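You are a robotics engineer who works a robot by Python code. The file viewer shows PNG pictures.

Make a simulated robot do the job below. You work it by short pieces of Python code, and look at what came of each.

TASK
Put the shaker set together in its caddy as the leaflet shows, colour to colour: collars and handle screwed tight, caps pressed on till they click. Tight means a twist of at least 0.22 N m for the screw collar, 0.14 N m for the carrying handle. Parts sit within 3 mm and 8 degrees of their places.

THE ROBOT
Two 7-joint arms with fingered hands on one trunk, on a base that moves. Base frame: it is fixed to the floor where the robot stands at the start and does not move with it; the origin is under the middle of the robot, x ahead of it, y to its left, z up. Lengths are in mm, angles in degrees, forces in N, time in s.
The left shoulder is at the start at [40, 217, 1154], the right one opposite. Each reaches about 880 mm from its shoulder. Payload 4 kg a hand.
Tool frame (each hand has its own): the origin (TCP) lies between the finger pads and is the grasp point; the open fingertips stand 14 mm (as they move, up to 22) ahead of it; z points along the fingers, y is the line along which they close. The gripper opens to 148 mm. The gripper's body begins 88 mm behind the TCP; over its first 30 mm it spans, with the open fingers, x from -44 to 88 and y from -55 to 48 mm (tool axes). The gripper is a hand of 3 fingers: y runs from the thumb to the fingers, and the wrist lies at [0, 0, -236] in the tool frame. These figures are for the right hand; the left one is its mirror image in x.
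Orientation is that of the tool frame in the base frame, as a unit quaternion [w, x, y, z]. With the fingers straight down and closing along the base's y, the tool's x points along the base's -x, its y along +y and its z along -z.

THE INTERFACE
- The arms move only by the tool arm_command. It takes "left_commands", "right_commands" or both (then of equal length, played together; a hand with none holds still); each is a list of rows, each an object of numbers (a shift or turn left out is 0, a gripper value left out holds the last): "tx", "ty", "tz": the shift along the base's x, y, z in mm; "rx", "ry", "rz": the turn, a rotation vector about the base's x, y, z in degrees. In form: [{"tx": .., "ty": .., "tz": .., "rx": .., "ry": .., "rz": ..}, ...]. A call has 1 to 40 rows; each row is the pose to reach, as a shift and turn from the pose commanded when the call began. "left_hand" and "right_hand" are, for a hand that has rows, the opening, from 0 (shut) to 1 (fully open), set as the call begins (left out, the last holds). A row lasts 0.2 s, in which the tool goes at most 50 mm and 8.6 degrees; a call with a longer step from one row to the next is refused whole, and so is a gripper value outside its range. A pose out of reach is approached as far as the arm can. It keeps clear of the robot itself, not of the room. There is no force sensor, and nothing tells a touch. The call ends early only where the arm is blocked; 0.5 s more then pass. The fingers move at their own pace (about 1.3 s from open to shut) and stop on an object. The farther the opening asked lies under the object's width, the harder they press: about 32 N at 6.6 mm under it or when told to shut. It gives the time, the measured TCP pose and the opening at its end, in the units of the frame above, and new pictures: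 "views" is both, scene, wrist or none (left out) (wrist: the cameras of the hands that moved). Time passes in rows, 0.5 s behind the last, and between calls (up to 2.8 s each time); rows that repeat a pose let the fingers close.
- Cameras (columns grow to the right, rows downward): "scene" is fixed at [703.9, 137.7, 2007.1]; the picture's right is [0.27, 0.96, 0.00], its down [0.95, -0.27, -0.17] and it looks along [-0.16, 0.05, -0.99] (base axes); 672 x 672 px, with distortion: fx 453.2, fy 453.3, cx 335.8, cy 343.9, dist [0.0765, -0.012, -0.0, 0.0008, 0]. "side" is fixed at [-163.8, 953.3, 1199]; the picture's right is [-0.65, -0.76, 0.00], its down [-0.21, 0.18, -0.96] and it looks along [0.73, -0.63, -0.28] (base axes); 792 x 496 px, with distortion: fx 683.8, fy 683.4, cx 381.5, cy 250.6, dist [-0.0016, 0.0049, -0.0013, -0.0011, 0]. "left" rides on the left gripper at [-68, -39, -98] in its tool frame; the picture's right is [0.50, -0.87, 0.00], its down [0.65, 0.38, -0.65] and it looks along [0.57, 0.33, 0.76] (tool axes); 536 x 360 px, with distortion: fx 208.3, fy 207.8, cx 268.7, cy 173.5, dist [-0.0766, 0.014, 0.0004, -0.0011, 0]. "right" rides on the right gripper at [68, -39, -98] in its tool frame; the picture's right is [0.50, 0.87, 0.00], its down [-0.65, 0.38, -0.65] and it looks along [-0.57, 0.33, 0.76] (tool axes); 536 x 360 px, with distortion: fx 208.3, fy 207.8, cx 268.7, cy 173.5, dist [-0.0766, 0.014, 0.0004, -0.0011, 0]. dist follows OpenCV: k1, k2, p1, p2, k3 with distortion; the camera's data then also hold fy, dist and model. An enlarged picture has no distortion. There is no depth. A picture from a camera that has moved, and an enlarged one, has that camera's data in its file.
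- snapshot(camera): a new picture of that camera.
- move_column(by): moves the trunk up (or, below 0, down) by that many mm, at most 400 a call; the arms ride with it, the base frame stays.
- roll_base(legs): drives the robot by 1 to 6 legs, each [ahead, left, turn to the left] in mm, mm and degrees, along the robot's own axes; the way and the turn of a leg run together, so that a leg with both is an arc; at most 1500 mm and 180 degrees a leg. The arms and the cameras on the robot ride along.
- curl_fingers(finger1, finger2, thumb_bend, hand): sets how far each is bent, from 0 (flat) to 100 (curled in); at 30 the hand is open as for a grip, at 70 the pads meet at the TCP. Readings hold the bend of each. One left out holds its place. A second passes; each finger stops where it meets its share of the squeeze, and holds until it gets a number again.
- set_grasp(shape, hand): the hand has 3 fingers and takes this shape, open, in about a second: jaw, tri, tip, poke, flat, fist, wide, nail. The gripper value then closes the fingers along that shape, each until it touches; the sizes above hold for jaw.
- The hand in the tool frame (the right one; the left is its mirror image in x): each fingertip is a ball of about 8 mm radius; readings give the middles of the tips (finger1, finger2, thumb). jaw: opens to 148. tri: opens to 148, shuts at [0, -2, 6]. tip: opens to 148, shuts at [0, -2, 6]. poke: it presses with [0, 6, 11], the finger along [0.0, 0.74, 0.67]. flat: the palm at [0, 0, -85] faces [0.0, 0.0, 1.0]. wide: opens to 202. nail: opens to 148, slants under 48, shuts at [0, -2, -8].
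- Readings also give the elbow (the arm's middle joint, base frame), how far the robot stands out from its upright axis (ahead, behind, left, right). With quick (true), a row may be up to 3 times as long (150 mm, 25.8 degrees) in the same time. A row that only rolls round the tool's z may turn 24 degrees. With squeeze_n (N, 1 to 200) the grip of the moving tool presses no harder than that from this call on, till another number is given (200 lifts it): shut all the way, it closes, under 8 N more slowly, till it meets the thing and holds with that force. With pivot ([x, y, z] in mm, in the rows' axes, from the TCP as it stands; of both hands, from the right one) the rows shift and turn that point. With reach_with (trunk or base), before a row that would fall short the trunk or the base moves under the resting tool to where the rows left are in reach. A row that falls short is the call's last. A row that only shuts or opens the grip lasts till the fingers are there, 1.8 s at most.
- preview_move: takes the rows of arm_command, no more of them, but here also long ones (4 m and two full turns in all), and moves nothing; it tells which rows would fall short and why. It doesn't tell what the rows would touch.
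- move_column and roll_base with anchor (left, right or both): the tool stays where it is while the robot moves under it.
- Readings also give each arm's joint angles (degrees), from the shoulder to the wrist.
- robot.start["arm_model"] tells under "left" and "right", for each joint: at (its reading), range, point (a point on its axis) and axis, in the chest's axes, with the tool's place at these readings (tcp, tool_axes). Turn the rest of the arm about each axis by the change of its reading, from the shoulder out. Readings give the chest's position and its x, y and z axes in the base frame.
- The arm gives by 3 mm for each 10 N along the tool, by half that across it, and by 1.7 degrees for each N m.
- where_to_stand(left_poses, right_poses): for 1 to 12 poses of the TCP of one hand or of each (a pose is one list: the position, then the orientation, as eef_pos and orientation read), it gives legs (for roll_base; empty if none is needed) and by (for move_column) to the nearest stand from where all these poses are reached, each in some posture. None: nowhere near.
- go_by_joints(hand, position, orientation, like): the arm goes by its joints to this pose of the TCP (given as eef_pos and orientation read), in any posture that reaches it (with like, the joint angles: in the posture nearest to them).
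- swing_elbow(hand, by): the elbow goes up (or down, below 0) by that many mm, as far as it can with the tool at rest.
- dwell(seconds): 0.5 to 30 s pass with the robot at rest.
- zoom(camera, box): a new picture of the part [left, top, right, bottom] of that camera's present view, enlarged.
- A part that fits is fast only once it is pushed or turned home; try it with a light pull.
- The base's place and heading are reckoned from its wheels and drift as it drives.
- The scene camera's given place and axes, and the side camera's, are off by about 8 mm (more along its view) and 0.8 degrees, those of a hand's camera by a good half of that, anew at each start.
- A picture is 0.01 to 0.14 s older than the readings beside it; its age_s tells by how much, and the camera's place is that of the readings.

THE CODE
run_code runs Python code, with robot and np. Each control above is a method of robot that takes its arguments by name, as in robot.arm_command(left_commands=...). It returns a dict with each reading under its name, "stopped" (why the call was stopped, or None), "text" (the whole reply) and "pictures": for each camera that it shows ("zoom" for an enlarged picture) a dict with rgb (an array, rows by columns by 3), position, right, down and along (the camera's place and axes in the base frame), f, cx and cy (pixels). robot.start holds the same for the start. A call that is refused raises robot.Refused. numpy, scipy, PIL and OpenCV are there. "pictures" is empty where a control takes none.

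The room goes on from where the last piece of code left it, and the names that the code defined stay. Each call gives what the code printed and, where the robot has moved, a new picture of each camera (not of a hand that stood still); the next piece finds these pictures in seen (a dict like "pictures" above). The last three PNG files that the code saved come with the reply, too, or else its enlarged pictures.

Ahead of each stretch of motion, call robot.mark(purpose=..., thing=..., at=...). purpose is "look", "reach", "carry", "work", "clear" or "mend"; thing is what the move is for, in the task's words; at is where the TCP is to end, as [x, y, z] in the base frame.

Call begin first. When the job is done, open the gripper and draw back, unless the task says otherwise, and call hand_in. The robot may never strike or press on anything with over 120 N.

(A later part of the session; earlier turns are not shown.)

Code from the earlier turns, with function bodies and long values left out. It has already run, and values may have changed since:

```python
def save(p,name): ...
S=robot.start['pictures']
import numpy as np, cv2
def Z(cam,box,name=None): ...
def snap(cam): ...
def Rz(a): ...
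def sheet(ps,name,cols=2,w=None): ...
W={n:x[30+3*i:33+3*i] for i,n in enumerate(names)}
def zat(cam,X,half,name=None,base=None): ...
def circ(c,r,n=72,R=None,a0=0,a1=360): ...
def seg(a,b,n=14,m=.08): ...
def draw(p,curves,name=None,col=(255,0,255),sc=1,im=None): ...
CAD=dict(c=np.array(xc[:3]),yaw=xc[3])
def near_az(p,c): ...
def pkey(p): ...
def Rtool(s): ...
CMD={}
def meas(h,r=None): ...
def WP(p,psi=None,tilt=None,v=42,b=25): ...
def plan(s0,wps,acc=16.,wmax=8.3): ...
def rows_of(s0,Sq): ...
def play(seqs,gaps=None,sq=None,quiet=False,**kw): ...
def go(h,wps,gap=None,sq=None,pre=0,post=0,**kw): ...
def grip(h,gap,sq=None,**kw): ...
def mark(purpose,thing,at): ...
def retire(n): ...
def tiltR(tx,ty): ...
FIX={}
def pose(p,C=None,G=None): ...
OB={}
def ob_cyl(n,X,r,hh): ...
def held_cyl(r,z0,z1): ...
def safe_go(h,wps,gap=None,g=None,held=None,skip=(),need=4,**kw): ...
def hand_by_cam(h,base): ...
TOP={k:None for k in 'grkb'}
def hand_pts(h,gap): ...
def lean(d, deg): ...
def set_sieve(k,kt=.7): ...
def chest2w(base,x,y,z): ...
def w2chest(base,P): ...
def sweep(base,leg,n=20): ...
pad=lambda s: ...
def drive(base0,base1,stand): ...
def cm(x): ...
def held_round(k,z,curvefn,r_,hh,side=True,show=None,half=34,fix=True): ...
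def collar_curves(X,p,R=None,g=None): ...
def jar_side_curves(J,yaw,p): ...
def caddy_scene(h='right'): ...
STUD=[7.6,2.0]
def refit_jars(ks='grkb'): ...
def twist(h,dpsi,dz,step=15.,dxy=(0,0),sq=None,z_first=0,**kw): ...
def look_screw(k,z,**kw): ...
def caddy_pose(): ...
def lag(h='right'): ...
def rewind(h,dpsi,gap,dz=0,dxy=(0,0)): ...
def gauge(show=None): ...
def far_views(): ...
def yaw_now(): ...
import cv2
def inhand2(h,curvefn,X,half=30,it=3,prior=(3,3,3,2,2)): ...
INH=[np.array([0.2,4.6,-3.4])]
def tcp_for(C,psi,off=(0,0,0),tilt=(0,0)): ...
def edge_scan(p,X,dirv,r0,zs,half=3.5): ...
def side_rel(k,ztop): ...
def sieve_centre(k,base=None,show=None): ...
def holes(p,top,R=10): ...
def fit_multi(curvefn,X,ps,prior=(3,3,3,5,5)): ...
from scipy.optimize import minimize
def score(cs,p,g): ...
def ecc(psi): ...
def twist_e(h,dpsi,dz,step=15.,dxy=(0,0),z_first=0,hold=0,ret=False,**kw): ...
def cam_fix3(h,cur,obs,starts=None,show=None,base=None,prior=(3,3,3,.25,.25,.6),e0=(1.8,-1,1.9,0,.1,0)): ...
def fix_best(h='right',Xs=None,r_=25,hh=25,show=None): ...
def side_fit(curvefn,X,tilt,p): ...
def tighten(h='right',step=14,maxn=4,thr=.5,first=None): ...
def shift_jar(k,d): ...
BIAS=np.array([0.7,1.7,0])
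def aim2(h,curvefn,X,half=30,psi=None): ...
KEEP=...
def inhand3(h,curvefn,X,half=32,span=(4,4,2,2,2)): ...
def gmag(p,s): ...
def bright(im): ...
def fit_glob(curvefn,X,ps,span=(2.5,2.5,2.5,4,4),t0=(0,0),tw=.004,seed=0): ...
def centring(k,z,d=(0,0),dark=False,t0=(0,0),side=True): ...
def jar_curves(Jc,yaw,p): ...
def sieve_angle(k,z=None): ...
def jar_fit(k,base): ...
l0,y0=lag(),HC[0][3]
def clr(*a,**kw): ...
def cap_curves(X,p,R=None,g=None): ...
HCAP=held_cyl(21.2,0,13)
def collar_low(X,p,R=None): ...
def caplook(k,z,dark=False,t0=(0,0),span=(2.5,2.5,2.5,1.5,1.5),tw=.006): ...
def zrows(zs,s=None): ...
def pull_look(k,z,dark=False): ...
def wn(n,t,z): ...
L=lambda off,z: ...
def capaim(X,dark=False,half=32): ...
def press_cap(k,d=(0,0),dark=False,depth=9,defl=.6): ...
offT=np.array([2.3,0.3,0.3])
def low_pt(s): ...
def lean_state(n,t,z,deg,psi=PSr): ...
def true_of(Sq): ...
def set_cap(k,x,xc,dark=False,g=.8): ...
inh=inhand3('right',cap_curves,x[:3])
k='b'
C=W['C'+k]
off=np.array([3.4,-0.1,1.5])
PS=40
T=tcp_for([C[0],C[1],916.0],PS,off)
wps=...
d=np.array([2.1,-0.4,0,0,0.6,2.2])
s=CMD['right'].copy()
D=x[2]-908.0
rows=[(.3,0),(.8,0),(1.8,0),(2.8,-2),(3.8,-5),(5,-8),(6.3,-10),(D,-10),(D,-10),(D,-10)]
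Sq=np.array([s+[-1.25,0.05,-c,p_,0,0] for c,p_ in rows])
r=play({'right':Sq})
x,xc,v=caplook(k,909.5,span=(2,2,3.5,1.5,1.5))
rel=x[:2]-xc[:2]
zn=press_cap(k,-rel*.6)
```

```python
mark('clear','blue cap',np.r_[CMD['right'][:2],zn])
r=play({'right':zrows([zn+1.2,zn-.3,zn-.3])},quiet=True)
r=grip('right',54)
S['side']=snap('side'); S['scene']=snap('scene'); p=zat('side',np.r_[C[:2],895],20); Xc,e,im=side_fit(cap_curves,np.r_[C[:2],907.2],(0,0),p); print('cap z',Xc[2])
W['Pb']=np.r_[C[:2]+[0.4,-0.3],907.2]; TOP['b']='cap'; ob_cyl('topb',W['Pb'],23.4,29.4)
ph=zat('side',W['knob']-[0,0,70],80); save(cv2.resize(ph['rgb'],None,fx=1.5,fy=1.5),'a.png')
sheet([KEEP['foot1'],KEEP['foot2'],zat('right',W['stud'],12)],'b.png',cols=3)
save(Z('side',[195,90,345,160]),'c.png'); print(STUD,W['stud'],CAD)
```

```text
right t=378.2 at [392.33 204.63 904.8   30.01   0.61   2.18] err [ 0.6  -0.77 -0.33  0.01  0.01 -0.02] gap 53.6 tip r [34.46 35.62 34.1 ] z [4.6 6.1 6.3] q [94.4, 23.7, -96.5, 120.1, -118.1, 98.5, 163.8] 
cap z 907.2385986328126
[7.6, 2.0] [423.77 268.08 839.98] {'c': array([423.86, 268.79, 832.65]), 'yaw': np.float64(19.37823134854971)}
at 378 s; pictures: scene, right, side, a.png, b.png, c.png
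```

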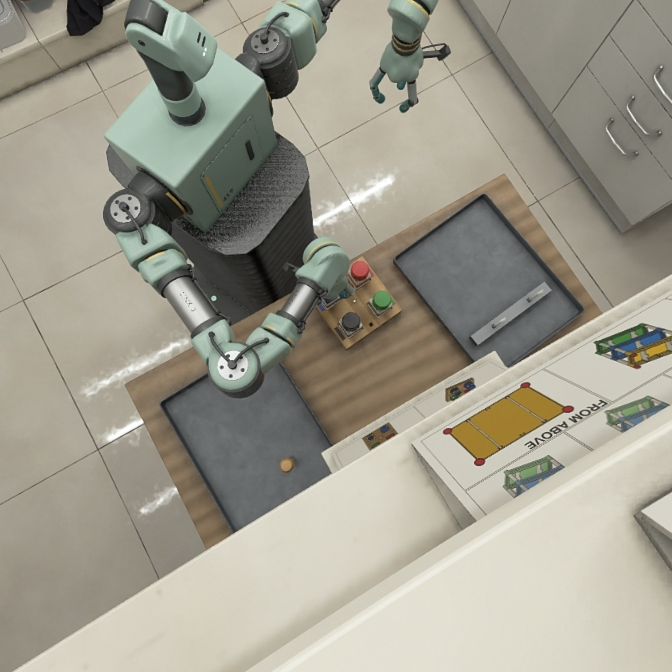

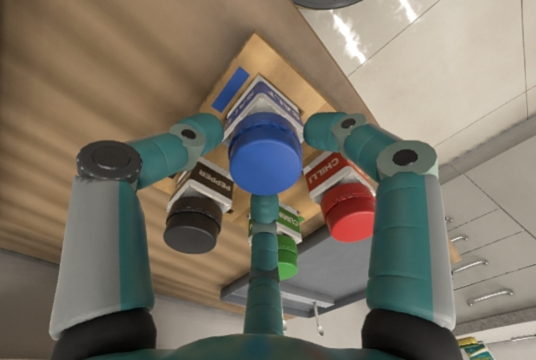

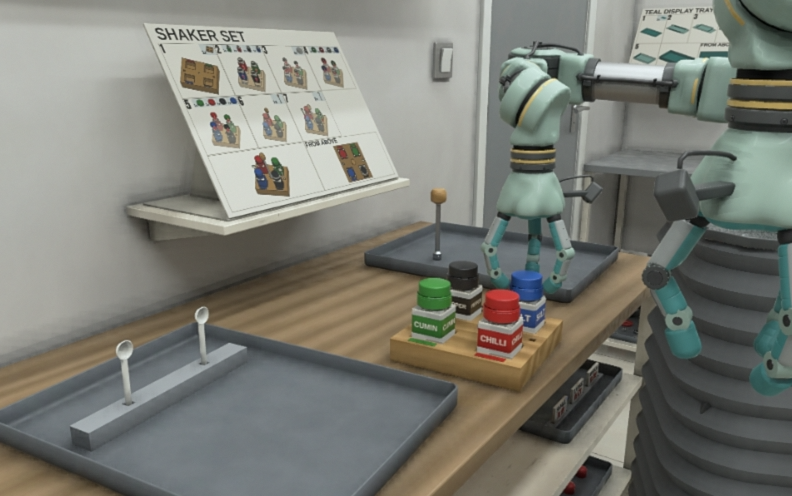

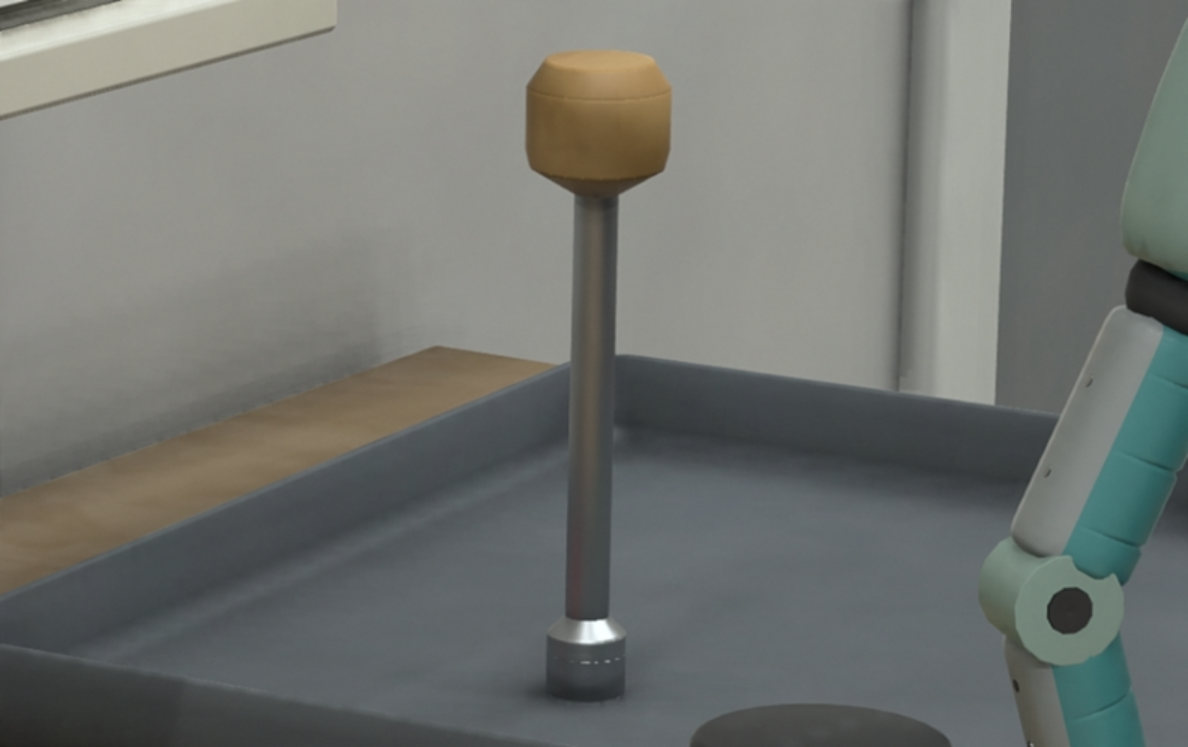

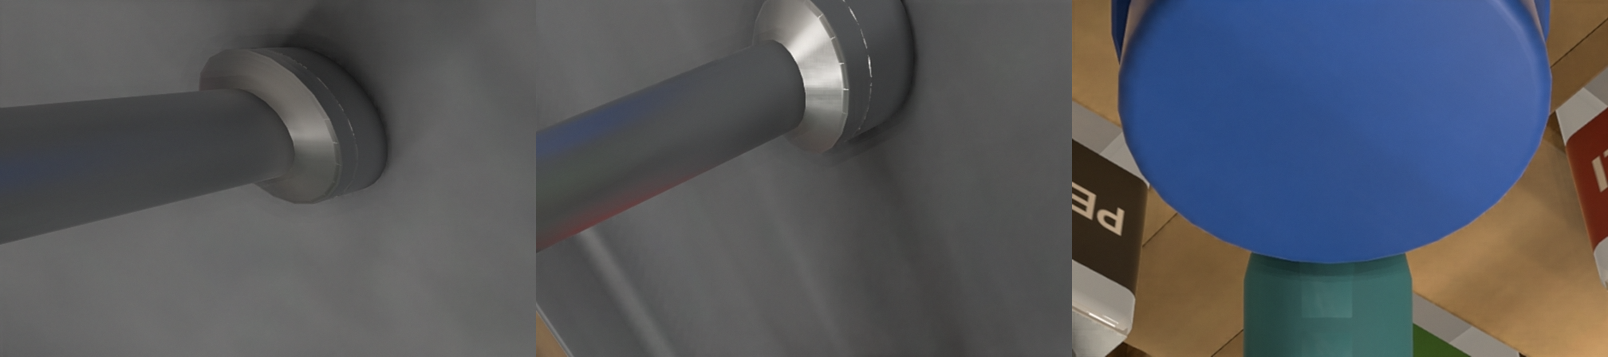

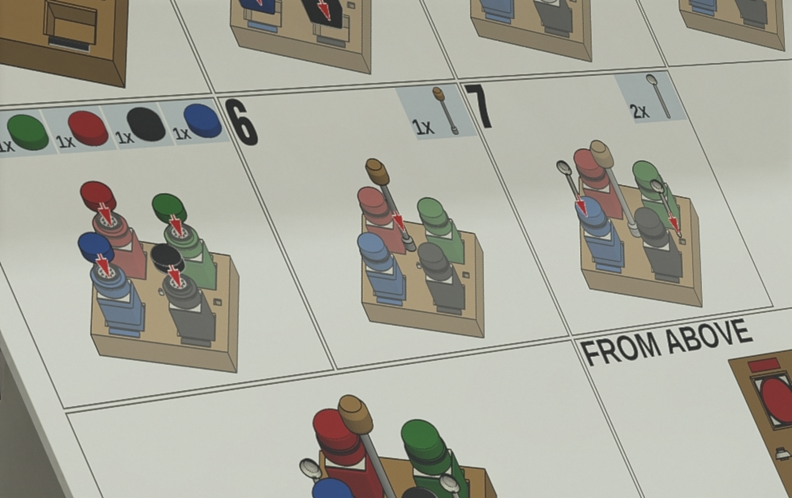

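```python
HG=dict(rt=10.5,z1=7.0,rk=15.,z2=22.,rs=4.5,z4=125.,rf=8.4,z5=129.6,L=143.)
def sil(p,X,R,r,za,zb,n=14):
    a=R@[0,0,1.]; o=pose(p)[1]-X; u=o-(o@a)*a; D=np.linalg.norm(u); u/=D; w=np.cross(a,u); c=r/D; s_=np.sqrt(1-c*c)
    return [seg(X-za*a+r*(c*u+sg*s_*w),X-zb*a+r*(c*u+sg*s_*w),n,0) for sg in(1,-1)]
def handle_curves(X,p,R=None,g=None,parts='ksf'):
    g=g or HG; X=np.array(X,float); R=np.eye(3) if R is None else R; az=near_az(p,X); w=p['cam'] in('left','right'); o=[]; T=lambda q:X+q@R.T
    if 'k' in parts:
        o+=[T(circ([0,0,0],g['rt'],40))]
        if p['cam']=='side': o+=sil(p,X,R,g['rk'],g['z1']+1,g['z2']-1,12)+[T(circ([0,0,-g['z1']],g['rk'],20,a0=az-70,a1=az+70))]
        else: o+=[T(circ([0,0,-g['z1']],g['rk'],50,a0=az-130,a1=az+130))]
    if 's' in parts and p['cam']!='scene': o+=sil(p,X,R,g['rs'],45 if not w else 60,g['z4']-3,30)
    if 'f' in parts and p['cam']!='scene':
        o+=[T(circ([0,0,-g['z5']],g['rf'],24,a0=az-(115 if w else 75),a1=az+(115 if w else 75))),T(circ([0,0,-g['L']],g['rf'],20,a0=az-75,a1=az+75)),T(circ([0,0,-g['z4']],g['rs']+.1,12,a0=az-75,a1=az+75))]+sil(p,X,R,g['rf'],g['z5']+1,g['L']-1,8)
    return o
pk_=zat('side',W['knob']-[0,0,20],20); pf_=zat('side',W['knob']-[0,0,120],20); ps_=zat('scene',W['knob'],20)
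G=[[gmag(p,s) for p in (pk_,pf_,ps_)] for s in (2.5,1.2)]; keys=list(HG)
def f(y,l):
    g=dict(zip(keys,y[3:])); X=y[:3]
    return -score(handle_curves(X,pk_,None,g,'k'),pk_,G[l][0])-score(handle_curves(X,pf_,None,g,'f')+sil(pf_,X,np.eye(3),g['rs'],85,120),pf_,G[l][1])-.5*score(handle_curves(X,ps_,None,g,'k'),ps_,G[l][2])+.002*np.sum((y[3:]-y0[3:])**2)+.05*(X[2]-g['L']-804)**2
y0=np.r_[W['knob'],[HG[k_] for k_ in keys]]; y=y0.copy()
for l in (0,0,1,1): y=minimize(f,y,args=(l,),method='Powell',options=dict(maxfev=1500,xtol=.02,direc=np.eye(12)*.3)).x
print(y[:3],dict(zip(keys,y[3:].round(2)))); g=dict(zip(keys,y[3:]))
sheet([draw(pk_,handle_curves(y[:3],pk_,None,g,'ks')),draw(pf_,handle_curves(y[:3],pf_,None,g,'sf'))],'a.png'); save(draw(ps_,handle_curves(y[:3],ps_,None,g,'k')),'b.png')
```

```text
[777.05  -1.51 948.08] {'rt': np.float64(12.11), 'z1': np.float64(6.75), 'rk': np.float64(16.03), 'z2': np.float64(22.0), 'rs': np.float64(4.9), 'z4': np.float64(126.55), 'rf': np.float64(8.85), 'z5': np.float64(131.23), 'L': np.float64(144.58)}
at 378 s; pictures: a.png, b.png
```

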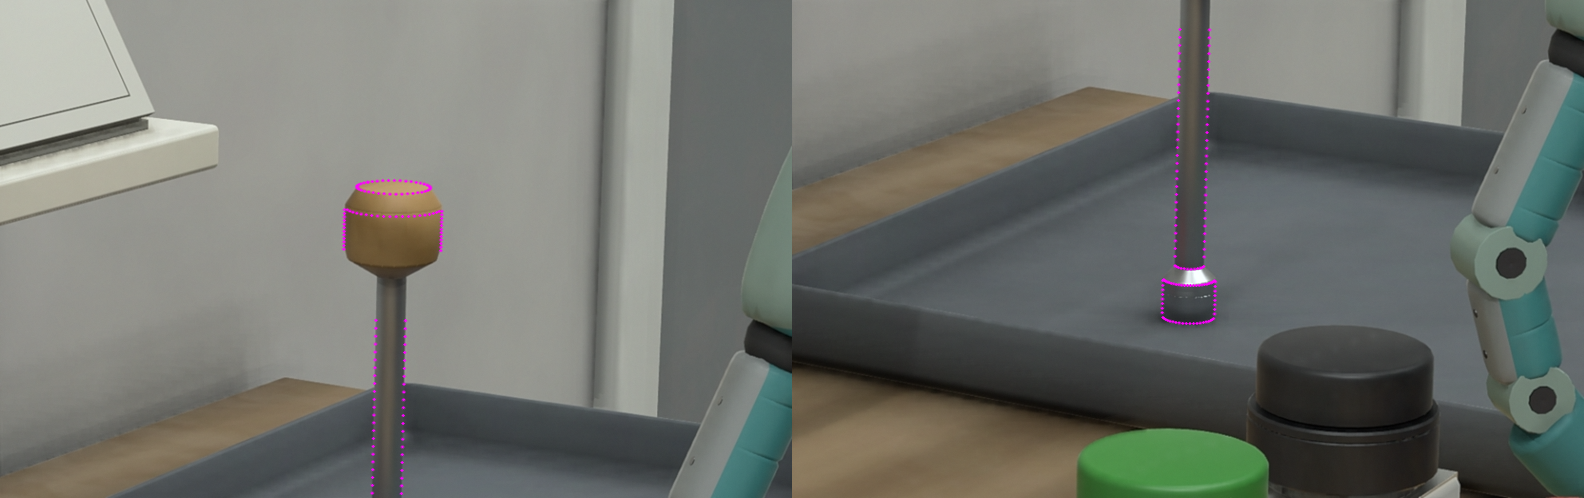

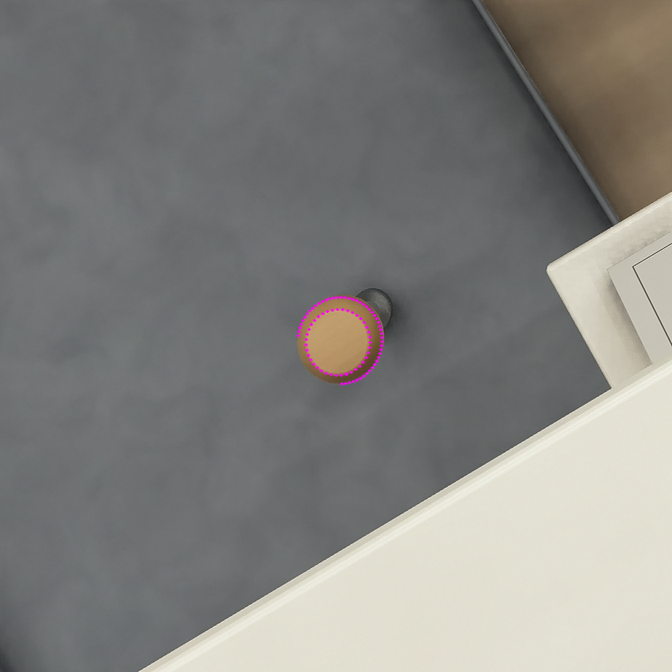

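```python
HG.update(rt=12.1,z1=6.9,rk=16.,z2=22.,rs=4.8,z4=126.3,rf=8.7,z5=131.,L=144.2); W['knob']=np.array([776.9,-1.5,948.1]); X=W['knob']
for ps_ in (140,160,180,200): print(ps_,clr('right',np.array([[X[0],X[1],972,ps_,0,0],[X[0],X[1],939,ps_,0,0]]),48,skip=('handle',),show=3))
s=CMD['right']; A=X-offT; PSh=170
wps=[WP([s[0],s[1],950],psi=36,tilt=(0,0),b=22),WP([580,70,985],psi=100,b=70),WP([A[0]-25,A[1]-6,984],psi=PSh-6,b=20),WP([A[0],A[1],974],psi=PSh,v=20)]
Sq=plan(s,wps); print(len(Sq),robot.preview_move(right_commands=rows_of(s,Sq))['text'][:30])
mark('reach','carrying handle',X-[0,0,9])
r=safe_go('right',wps,g=54,skip=('topb','flb','jb'),post=2,need=8); print(r['right_elbow'])
base=snap('right'); FIX.pop(pkey(base),None); pw=zat('right',X-[0,0,6],28,base=base); pf=zat('right',X-[0,0,125],35,base=base)
x,e,ims=fit_glob(lambda X_,p,R=None:handle_curves(X_,p,R,None,'k' if p is pw else 'sf'),X,[pw,pf],span=(4,4,3,.3,.3),tw=.2); hb=hand_by_cam('right',base); d=x[:3]-hb[:3]-Rtool(hb)@BIAS
print('seen',x[:3]-X,x[3:],e,'knob-axis',d); sheet(ims,'c.png')
```

```text
140 clear [(40.4, 'shelf', 'f2.2', (1.0)), (57.3, 'leaflet', 'f2.2', (0.2)), (126.2, 'rimR1', 'f2.0', (1.0))]
160 clear [(26.7, 'shelf', 'f2.2', (1.0)), (43.6, 'leaflet', 'f2.2', (1.0)), (124.6, 'rimR0', 'f2.0', (1.0))]
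180 clear [(18.8, 'shelf', 'f2.2', (1.0)), (37.9, 'leaflet', 'f2.2', (1.0)), (121.7, 'rimR0', 'f2.0', (1.0))]
200 clear [(24.0, 'shelf', 'f2.2', (1.0)), (32.5, 'leaflet', 'cam', (1.0)), (121.0, 'rimR0', 'f2.0', (1.0))]
20 every row is in reach
right fi
  clear [(17.2, 'handle', 'f0.0', np.float64(19.8)), (32.7, 'shelf', 'f2.1', np.float64(20.0)), (35.2, 'topk', 'f1.1', np.float64(0.0))]
right t=383.3 at [776.31  -3.03 975.   169.99  -0.33   0.15] err [ 1.71 -1.23  1.   -0.01 -0.33  0.15] gap 54.0 tip r [34.46 35.02 34.1 ] z [4.6 5.7 6.3] q [114.0, 49.4, -123.1, 67.0, -101.2, 100.3, -61.3] 
[579.3, -192.5, 1236.7]
seen [-1.08 -2.45 -0.64] [0.06 0.11] [1.011, 1.011, 1.011, 1.01] knob-axis [ -0.92   2.64 -26.03]
at 383 s; pictures: scene, right, side, c.png
```

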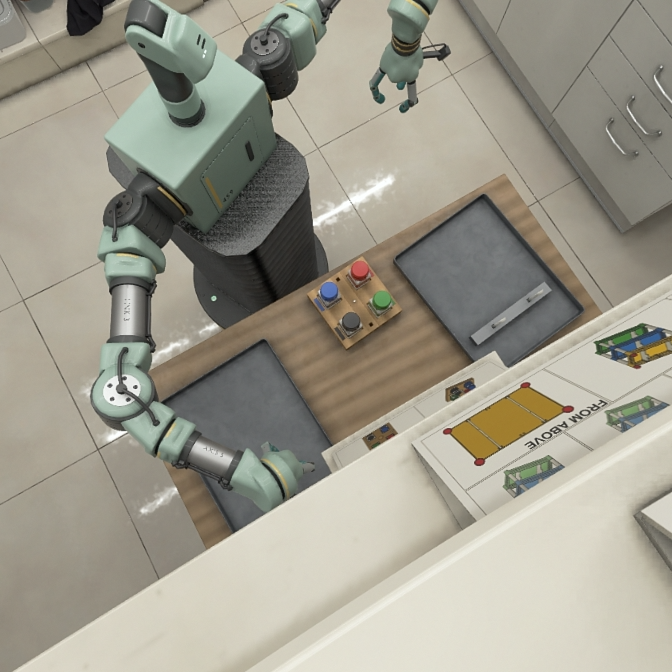

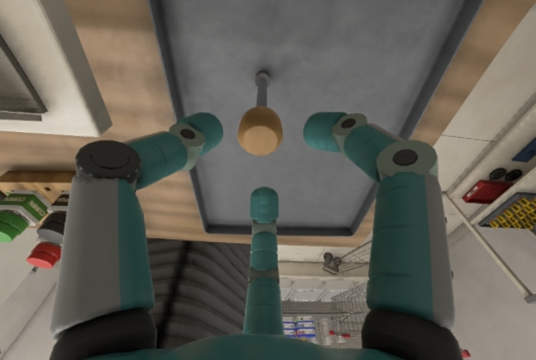

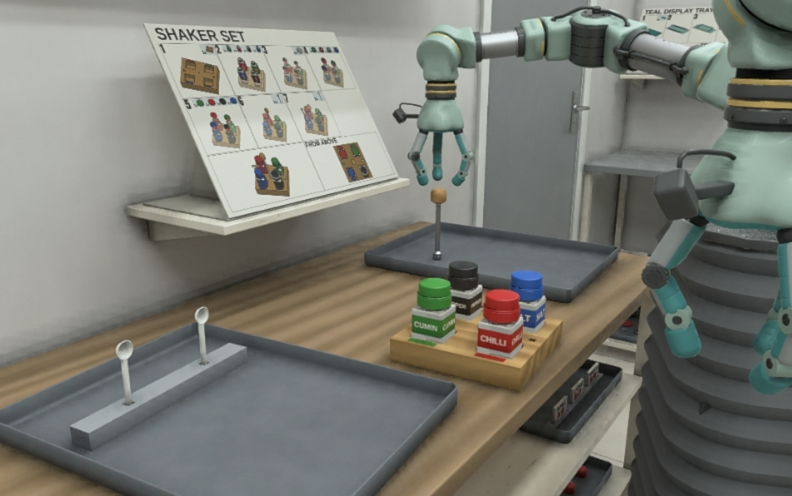

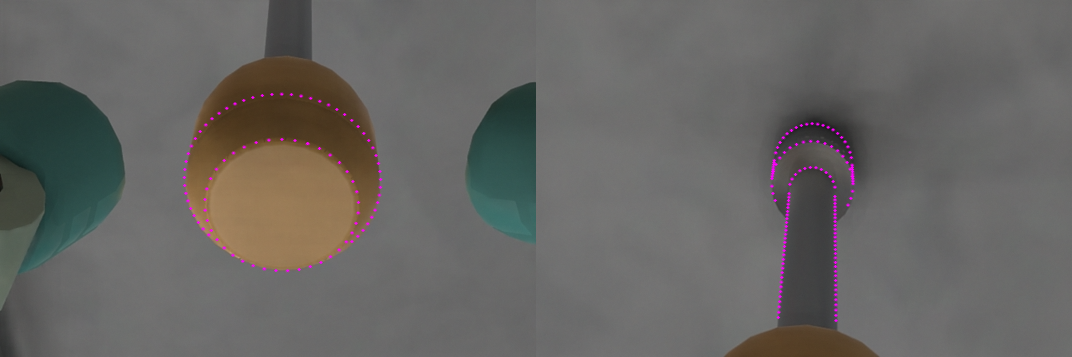

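```python
s=CMD['right']; dd=d-Rtool(hb)@np.array([0.3,1.2,0]); T=s[:3]+[dd[0],dd[1],d[2]-9]
r=go('right',[WP([T[0],T[1],962],b=4,v=12),WP(T,v=12)],gap=44,post=1)
def hfit(X,t0=(0,0),span=(2,2,2,.6,.6),side=True,base=None,tw=.002,parts_side='ks'):
    base=base or snap('right'); R0=tiltR(*t0); pw=zat('right',X-[0,0,6],28,base=base); pf=zat('right',X+R0@[0,0,-125],30,base=base); ps=[pw,pf]
    if side: S['side']=snap('side'); pS=zat('side',X-[0,0,60],65); ps.append(pS)
    fn=lambda X_,p,R=None:handle_curves(X_,p,R,None,'k' if p is pw else ('sf' if p is pf else parts_side))
    x,e,ims=fit_glob(fn,X,ps,span=span,tw=tw,t0=t0); hb=hand_by_cam('right',base); R=tiltR(*x[3:]); foot=x[:3]+R@[0,0,-HG['L']]
    vk=Rtool(hb).T@(x[:3]+R@[0,0,-14.5]-hb[:3])-BIAS; vf=Rtool(hb).T@(foot-hb[:3])-BIAS
    print('  top',x[:3],'tilt',x[3:],e,'foot',foot,'| in hand knob',vk,'foot',vf); sheet(ims[:2],'c.png')
    if side: save(ims[2],'d.png')
    return x,foot,vk,vf
x,foot,vk,vf=hfit(X+[-1,-2,0],side=False,span=(3,3,2,.3,.3),tw=.1)
assert np.linalg.norm(vk[:2])<3
r=grip('right',0,16)
x,foot,vk,vf=hfit(x[:3],side=False,span=(3,3,2,1.2,1.2))
```

```text
right t=384.5 at [775.74   1.08 939.3  169.99  -0.33   0.15] err [ 2.15 -0.99  0.33 -0.01 -0.33  0.15] gap 42.9 tip r [28.59 30.33 29.51] z [5.7 6.9 7. ] q [109.8, 49.9, -121.8, 68.2, -101.1, 96.0, -58.0] 
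  top [775.8   -2.11 945.52] tilt [ 0.2  -0.02] [1.09, 1.09, 1.09, 1.089] foot [775.86  -1.61 801.32] | in hand knob [0.46 1.6  7.32] foot [  0.92   0.27 137.01]
right t=385.7 at [775.84   1.18 938.9  169.99  -0.33   0.15] err [ 2.25 -0.89 -0.07 -0.01 -0.33  0.15] gap 27.8 tip r [19.6  21.32 21.2 ] z [6.  5.3 5.5] q [109.8, 49.9, -121.8, 68.3, -101.1, 95.9, -57.9] 
  top [775.12   0.21 947.43] tilt [-0.74 -0.48] [1.083, 1.083, 1.079, 0.881] foot [776.32  -1.65 803.24] | in hand knob [-0.59 -0.23  4.88] foot [  1.21   0.36 134.57]
at 386 s; pictures: scene, right, side, c.png
```

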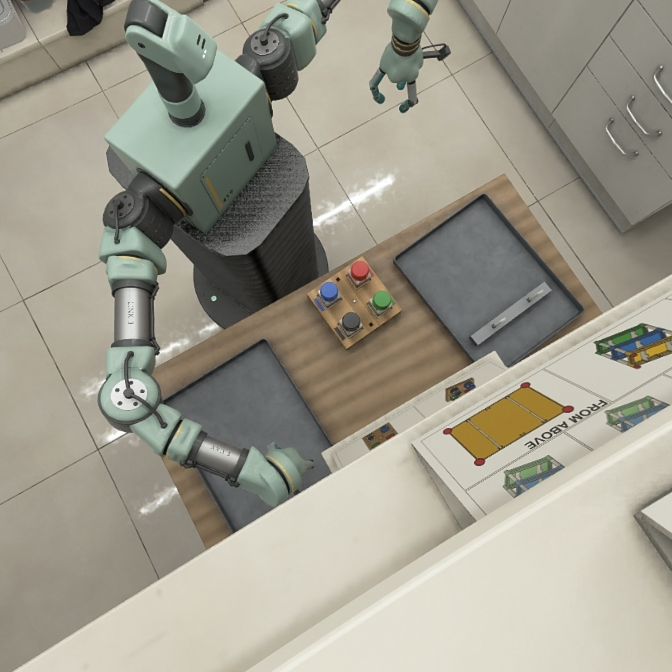

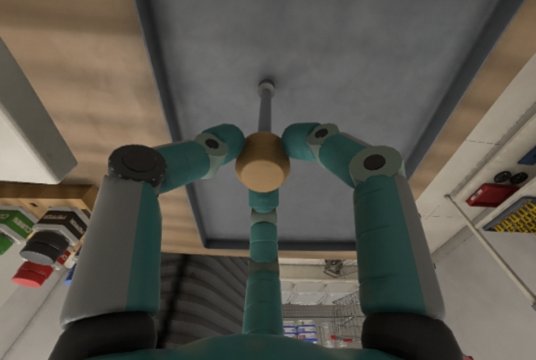

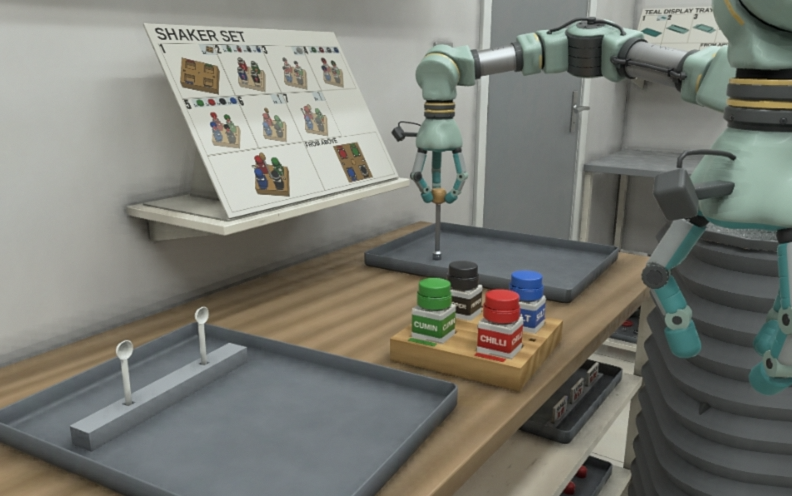

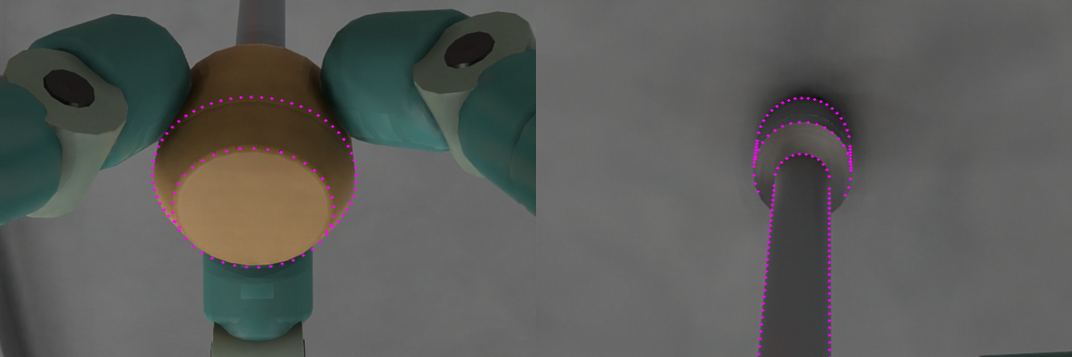

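```python
OB.pop('handle'); ST=np.array([423.8,268.45,840.2]); off=np.array([3.2,-0.6,1.4]); PS=335
INH[0]=vf.copy(); T=tcp_for([ST[0],ST[1],846],PS,off); s=CMD['right']; lane=Rz(CAD['yaw'])@[0,-1,0]
HH=(np.vstack([held_cyl(8.7,116,135)[0],held_cyl(5,20,116)[0]]),np.r_[held_cyl(8.7,116,135)[1],held_cyl(5,20,116)[1]])
mark('carry','carrying handle',T-[0,0,8])
wps=[WP([s[0]-2,s[1],972],psi=172,b=10,v=25),WP([690,10,985],psi=200,b=50),WP(T+150*lane+[0,0,10],psi=285,b=45,v=35),WP(T+60*lane+[0,0,8],psi=315,b=10,v=25),WP(T+[0,0,6],psi=PS,b=5,v=16),WP(T,psi=PS,v=6)]
Sq=plan(s,wps); print(len(Sq),robot.preview_move(right_commands=rows_of(s,Sq))['text'][:30],T)
print(clr('right',Sq+np.r_[off,0,0,0],28,held=HH,show=7))
```

```text
25 every row is in reach
right fi [421.54 268.21 979.17]
clear [(12.9, 'caddy', 'held', (24.0)), (15.6, 'jk', 'held', (19.0)), (16.9, 'jb', 'held', (21.5)), (17.2, 'topk', 'held', (20.0)), (17.7, 'topb', 'held', (20.0)), (23.9, 'flk', 'held', (20.0)), (24.4, 'flb', 'held', (20.0))]
at 386 s; pictures: scene, side
```

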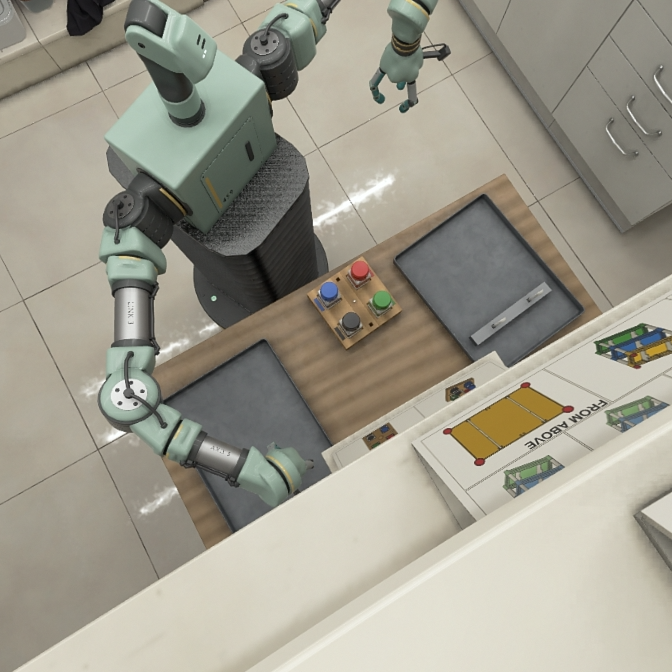

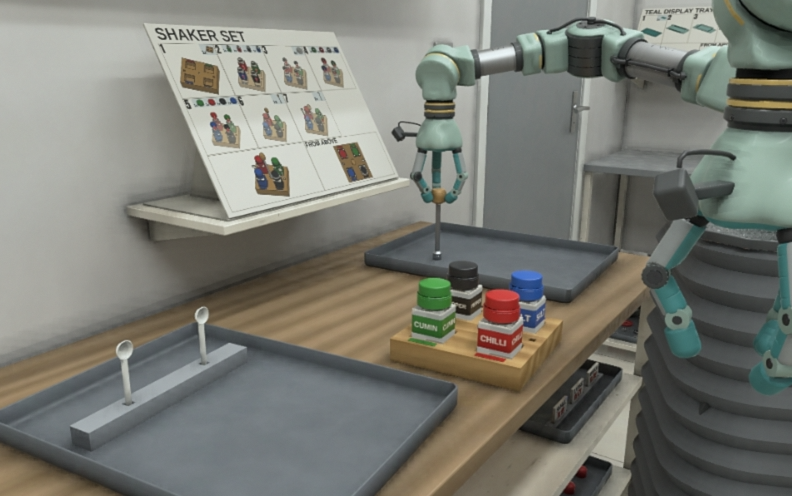

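```python
r=go('right',wps,post=2)
print(r['stopped'], CMD['right'], meas('right'))
print(r['right_fingertips'])
```

```text
right t=392.0 at [423.54 269.43 981.4  334.92  -0.22   0.05] err [ 2.    1.22  2.23 -0.08 -0.22  0.05] gap 27.8 tip r [19.6 21.4 21.2] z [6.  5.2 5.5] q [114.6, 14.3, -109.9, 102.4, -94.0, 86.6, -151.5] 
None [421.54 268.21 979.17 335.     0.     0.  ] [423.54 269.43 981.4  334.92  -0.22   0.05]
[[17.2, 9.4, 6.0], [-18.7, 10.4, 5.2], [0.2, -21.2, 5.5]]
at 392 s; pictures: scene, right, side
```

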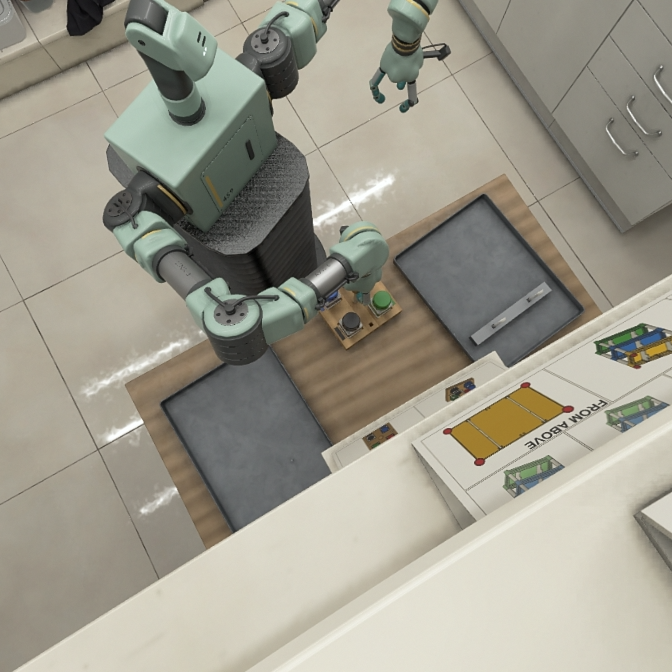

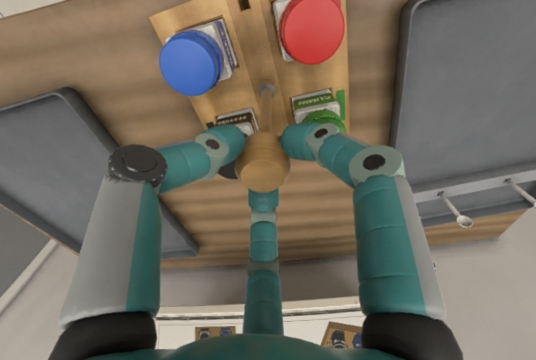

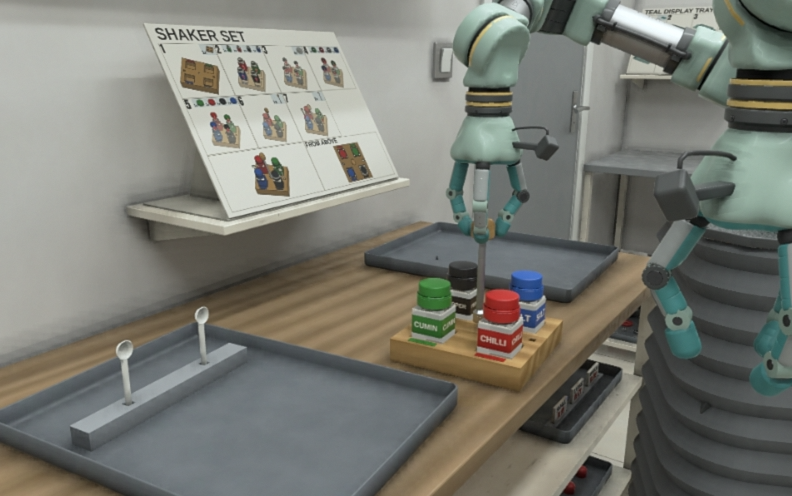

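```python
base,e=fix_best('right',Xs=np.array([423.8,268.45,992.]),r_=18,hh=150)
print(e)
x,foot,vk,vf=hfit(np.array([423.8,268.45,990.]),base=base)
print('stud',ST)
```

```text
fix3 [ 1.61 -0.2   3.17  0.05  0.12  0.08] n 569 [0.788, 0.788, 0.788, 0.788]
  hand-cmd [ 2.39 -0.74  2.58  0.02 -0.06 -0.06]
[ 1.61 -0.2   3.17  0.05  0.12  0.08]
  top [425.01 268.63 990.42] tilt [0.69 0.68] [1.383, 1.382, 1.382, 1.382] foot [423.3  270.36 846.25] | in hand knob [-0.95 -0.1   5.82] foot [  1.28   0.72 135.5 ]
stud [423.8  268.45 840.2 ]
at 392 s; pictures: c.png, d.png
```

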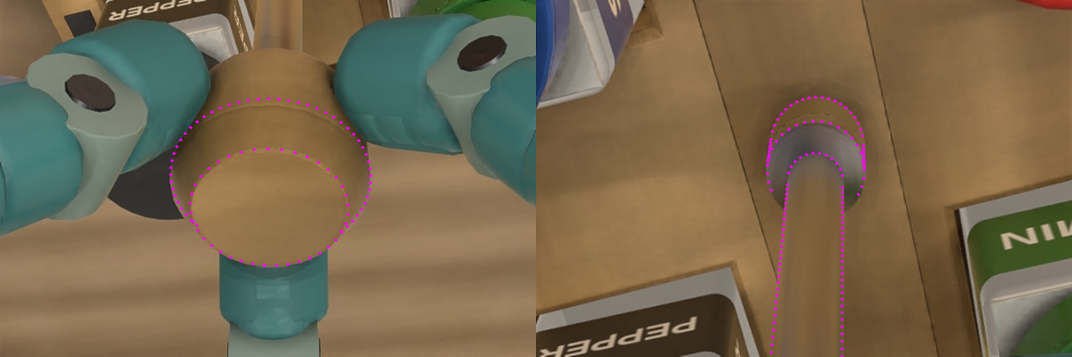

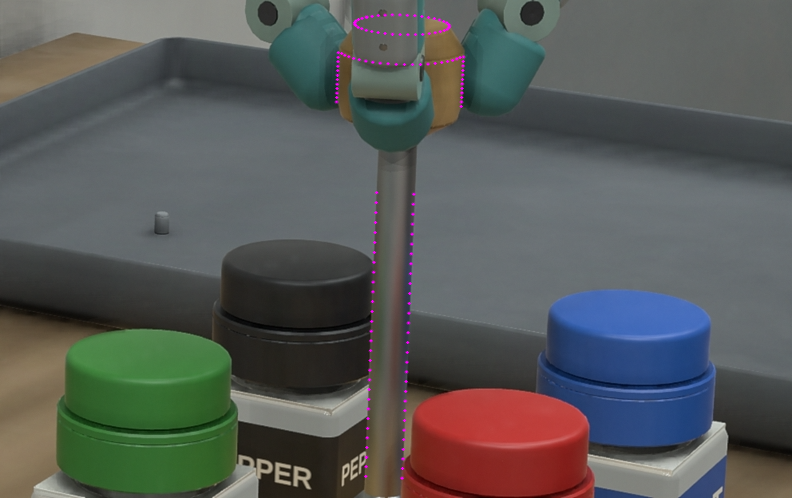

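```python
S['side']=snap('side')
p1=zat('side',np.array([423.8,268.45,848.]),25)
p2=zat('right',np.array([423.8,268.45,845.]),18,base=base)
import inspect
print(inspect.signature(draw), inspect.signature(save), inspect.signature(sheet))
cs=[circ([423.8,268.45,840.2],2.3,16),circ([423.8,268.45,832.65],2.3,16)]
im1=draw(p1,cs+handle_curves(x[:3],p1,tiltR(*x[3:]),None,'sf'))
im2=draw(p2,cs+handle_curves(x[:3],p2,tiltR(*x[3:]),None,'sf'))
save(im1,'a.png'); save(im2,'b.png'); save(p1['rgb'],'c.png')
```

```text
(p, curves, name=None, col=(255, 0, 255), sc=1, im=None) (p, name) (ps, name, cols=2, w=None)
at 392 s; pictures: a.png, b.png, c.png
```

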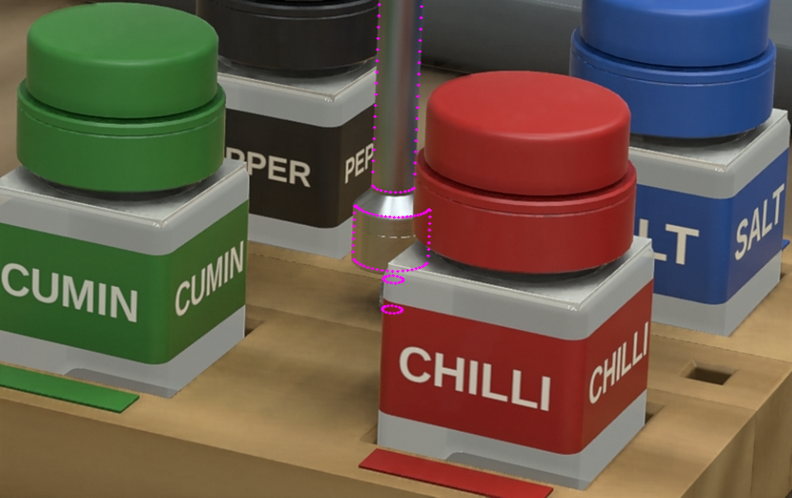

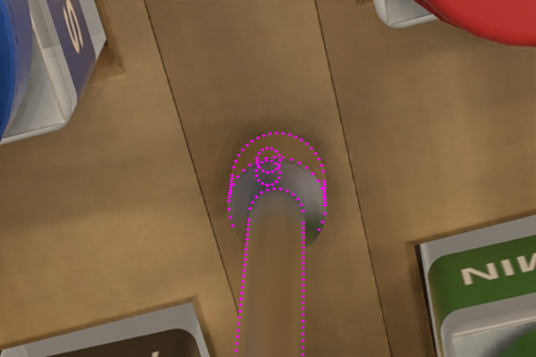

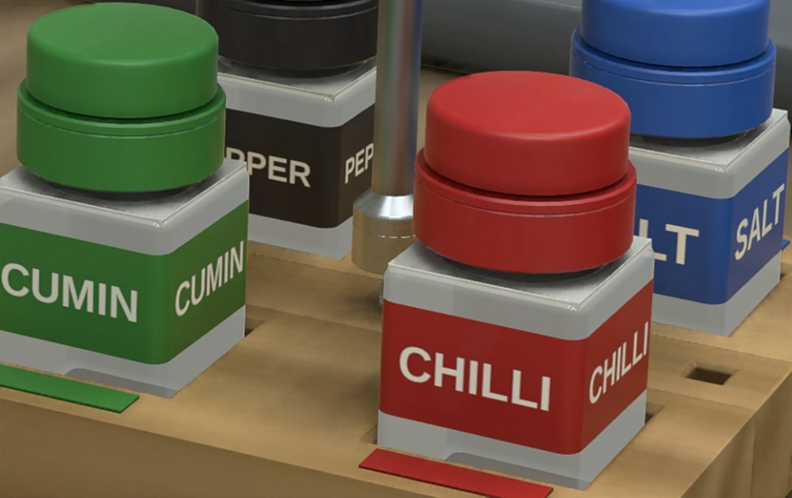

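```python
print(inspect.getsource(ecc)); 
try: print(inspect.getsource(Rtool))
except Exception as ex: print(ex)
STc=np.array([423.8,268.3,840.2])
s0=CMD['right'].copy()
s1=s0.copy(); s1[4:]=-x[3:5]
# true TCP now
Tt=hand_by_cam('right',base); Tt3=Tt[:3]+Rtool(Tt)@BIAS
footn=Tt3+tiltR(*s1[4:])@(foot-Tt3)
d=STc-footn; print(Tt3,footn,d)
s1[:2]+=d[:2]; s1[2]-=3.0
Sq=np.array([s0+(s1-s0)*f for f in (.5,1,1,1)])
r=play({'right':Sq})
base,e=fix_best('right',Xs=np.array([423.8,268.45,989.]),r_=18,hh=150)
x,foot,vk,vf=hfit(np.array([423.8,268.45,987.4]),base=base)
```

```text
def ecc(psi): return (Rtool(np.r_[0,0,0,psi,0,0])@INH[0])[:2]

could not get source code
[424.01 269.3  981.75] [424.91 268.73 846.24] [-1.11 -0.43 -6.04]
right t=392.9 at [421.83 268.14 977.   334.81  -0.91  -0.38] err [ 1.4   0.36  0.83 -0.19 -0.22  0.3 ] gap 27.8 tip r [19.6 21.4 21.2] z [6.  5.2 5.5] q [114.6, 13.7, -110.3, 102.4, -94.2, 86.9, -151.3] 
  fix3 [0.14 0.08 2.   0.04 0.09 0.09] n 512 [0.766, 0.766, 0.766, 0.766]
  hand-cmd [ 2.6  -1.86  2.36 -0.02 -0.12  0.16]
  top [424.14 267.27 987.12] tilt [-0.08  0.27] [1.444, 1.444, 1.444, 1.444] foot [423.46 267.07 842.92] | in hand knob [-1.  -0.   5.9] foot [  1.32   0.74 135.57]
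at 393 s; pictures: scene, right, side, c.png, d.png
```

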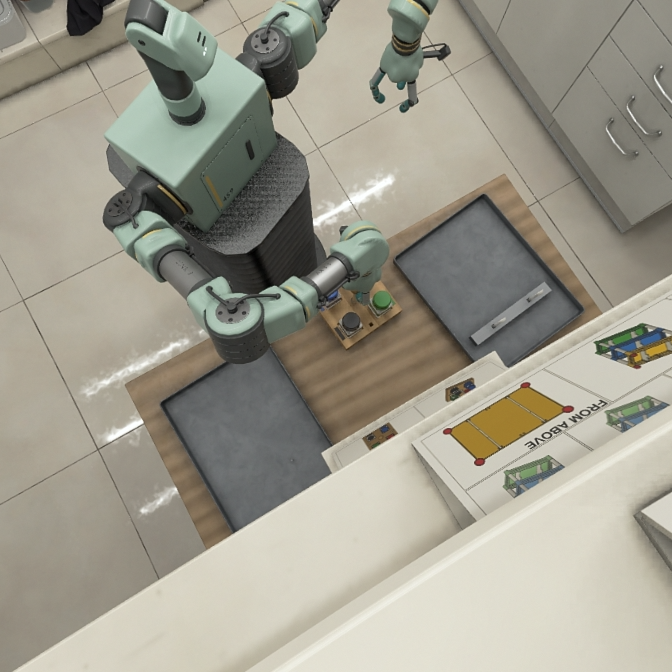

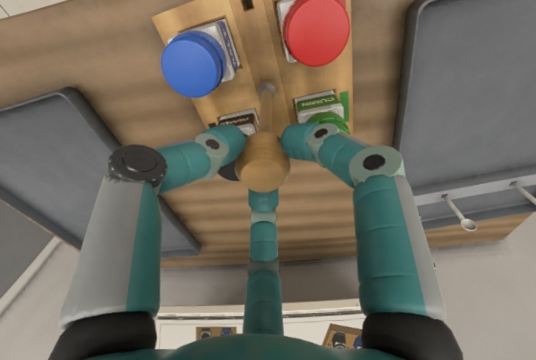

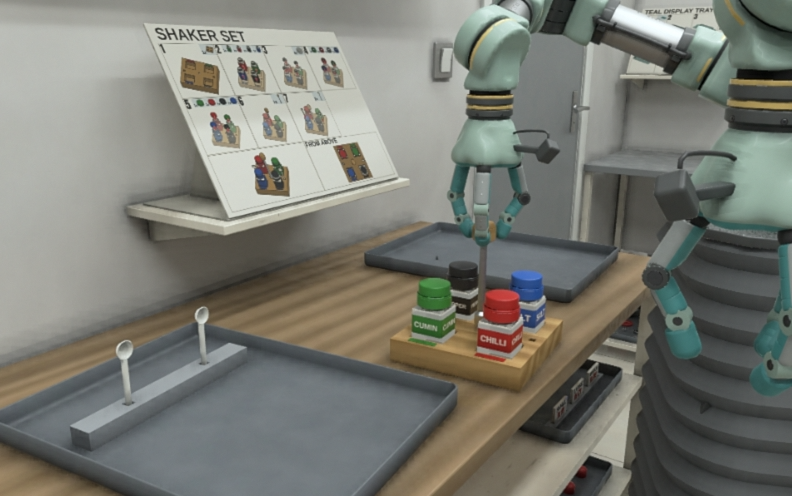

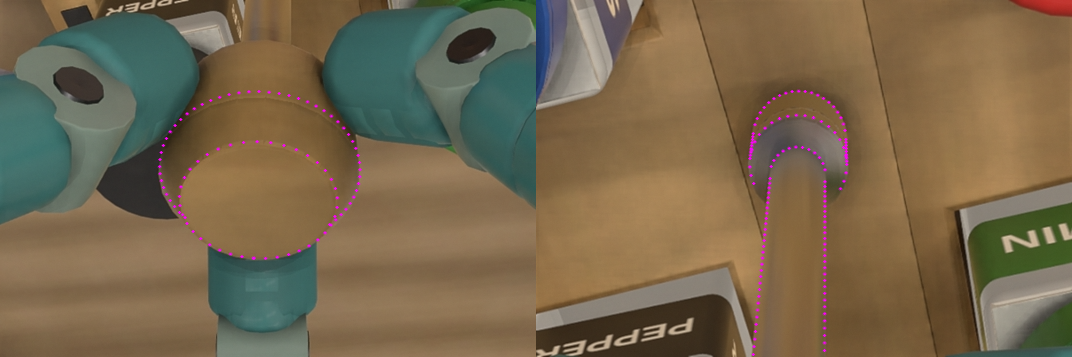

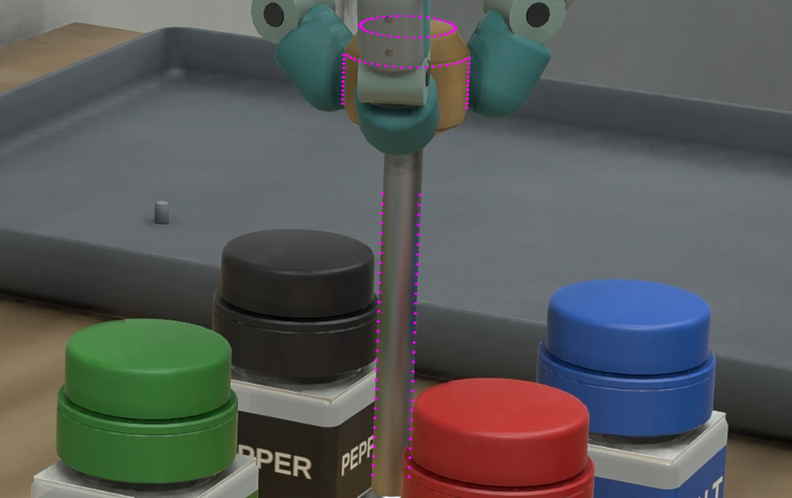

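```python
s0=CMD['right'].copy(); s1=s0.copy(); s1[:3]+=[0.35,1.3,-1.6]
r=play({'right':np.array([s1,s1,s1])})
base,e=fix_best('right',Xs=np.array([423.8,268.45,987.]),r_=18,hh=150)
x,foot,vk,vf=hfit(np.array([423.8,268.45,985.7]),base=base)
```

```text
right t=393.7 at [423.25 269.73 975.5  334.81  -0.91  -0.38] err [ 2.46  0.65  0.93 -0.19 -0.22  0.3 ] gap 27.8 tip r [19.41 21.4  21.2 ] z [4.7 5.2 5.5] q [114.3, 13.6, -110.5, 102.2, -94.4, 86.7, -151.3] 
  fix3 [1.7  0.93 2.24 0.03 0.1  0.04] n 571 [0.78, 0.78, 0.78, 0.78]
  hand-cmd [ 2.91 -1.57  1.91 -0.02 -0.15  0.22]
  top [424.65 268.83 985.23] tilt [-0.08  0.28] [1.4, 1.399, 1.399, 1.399] foot [423.95 268.63 841.03] | in hand knob [-0.88 -0.1   5.74] foot [  1.36   0.76 135.42]
at 394 s; pictures: scene, side, c.png, d.png
```

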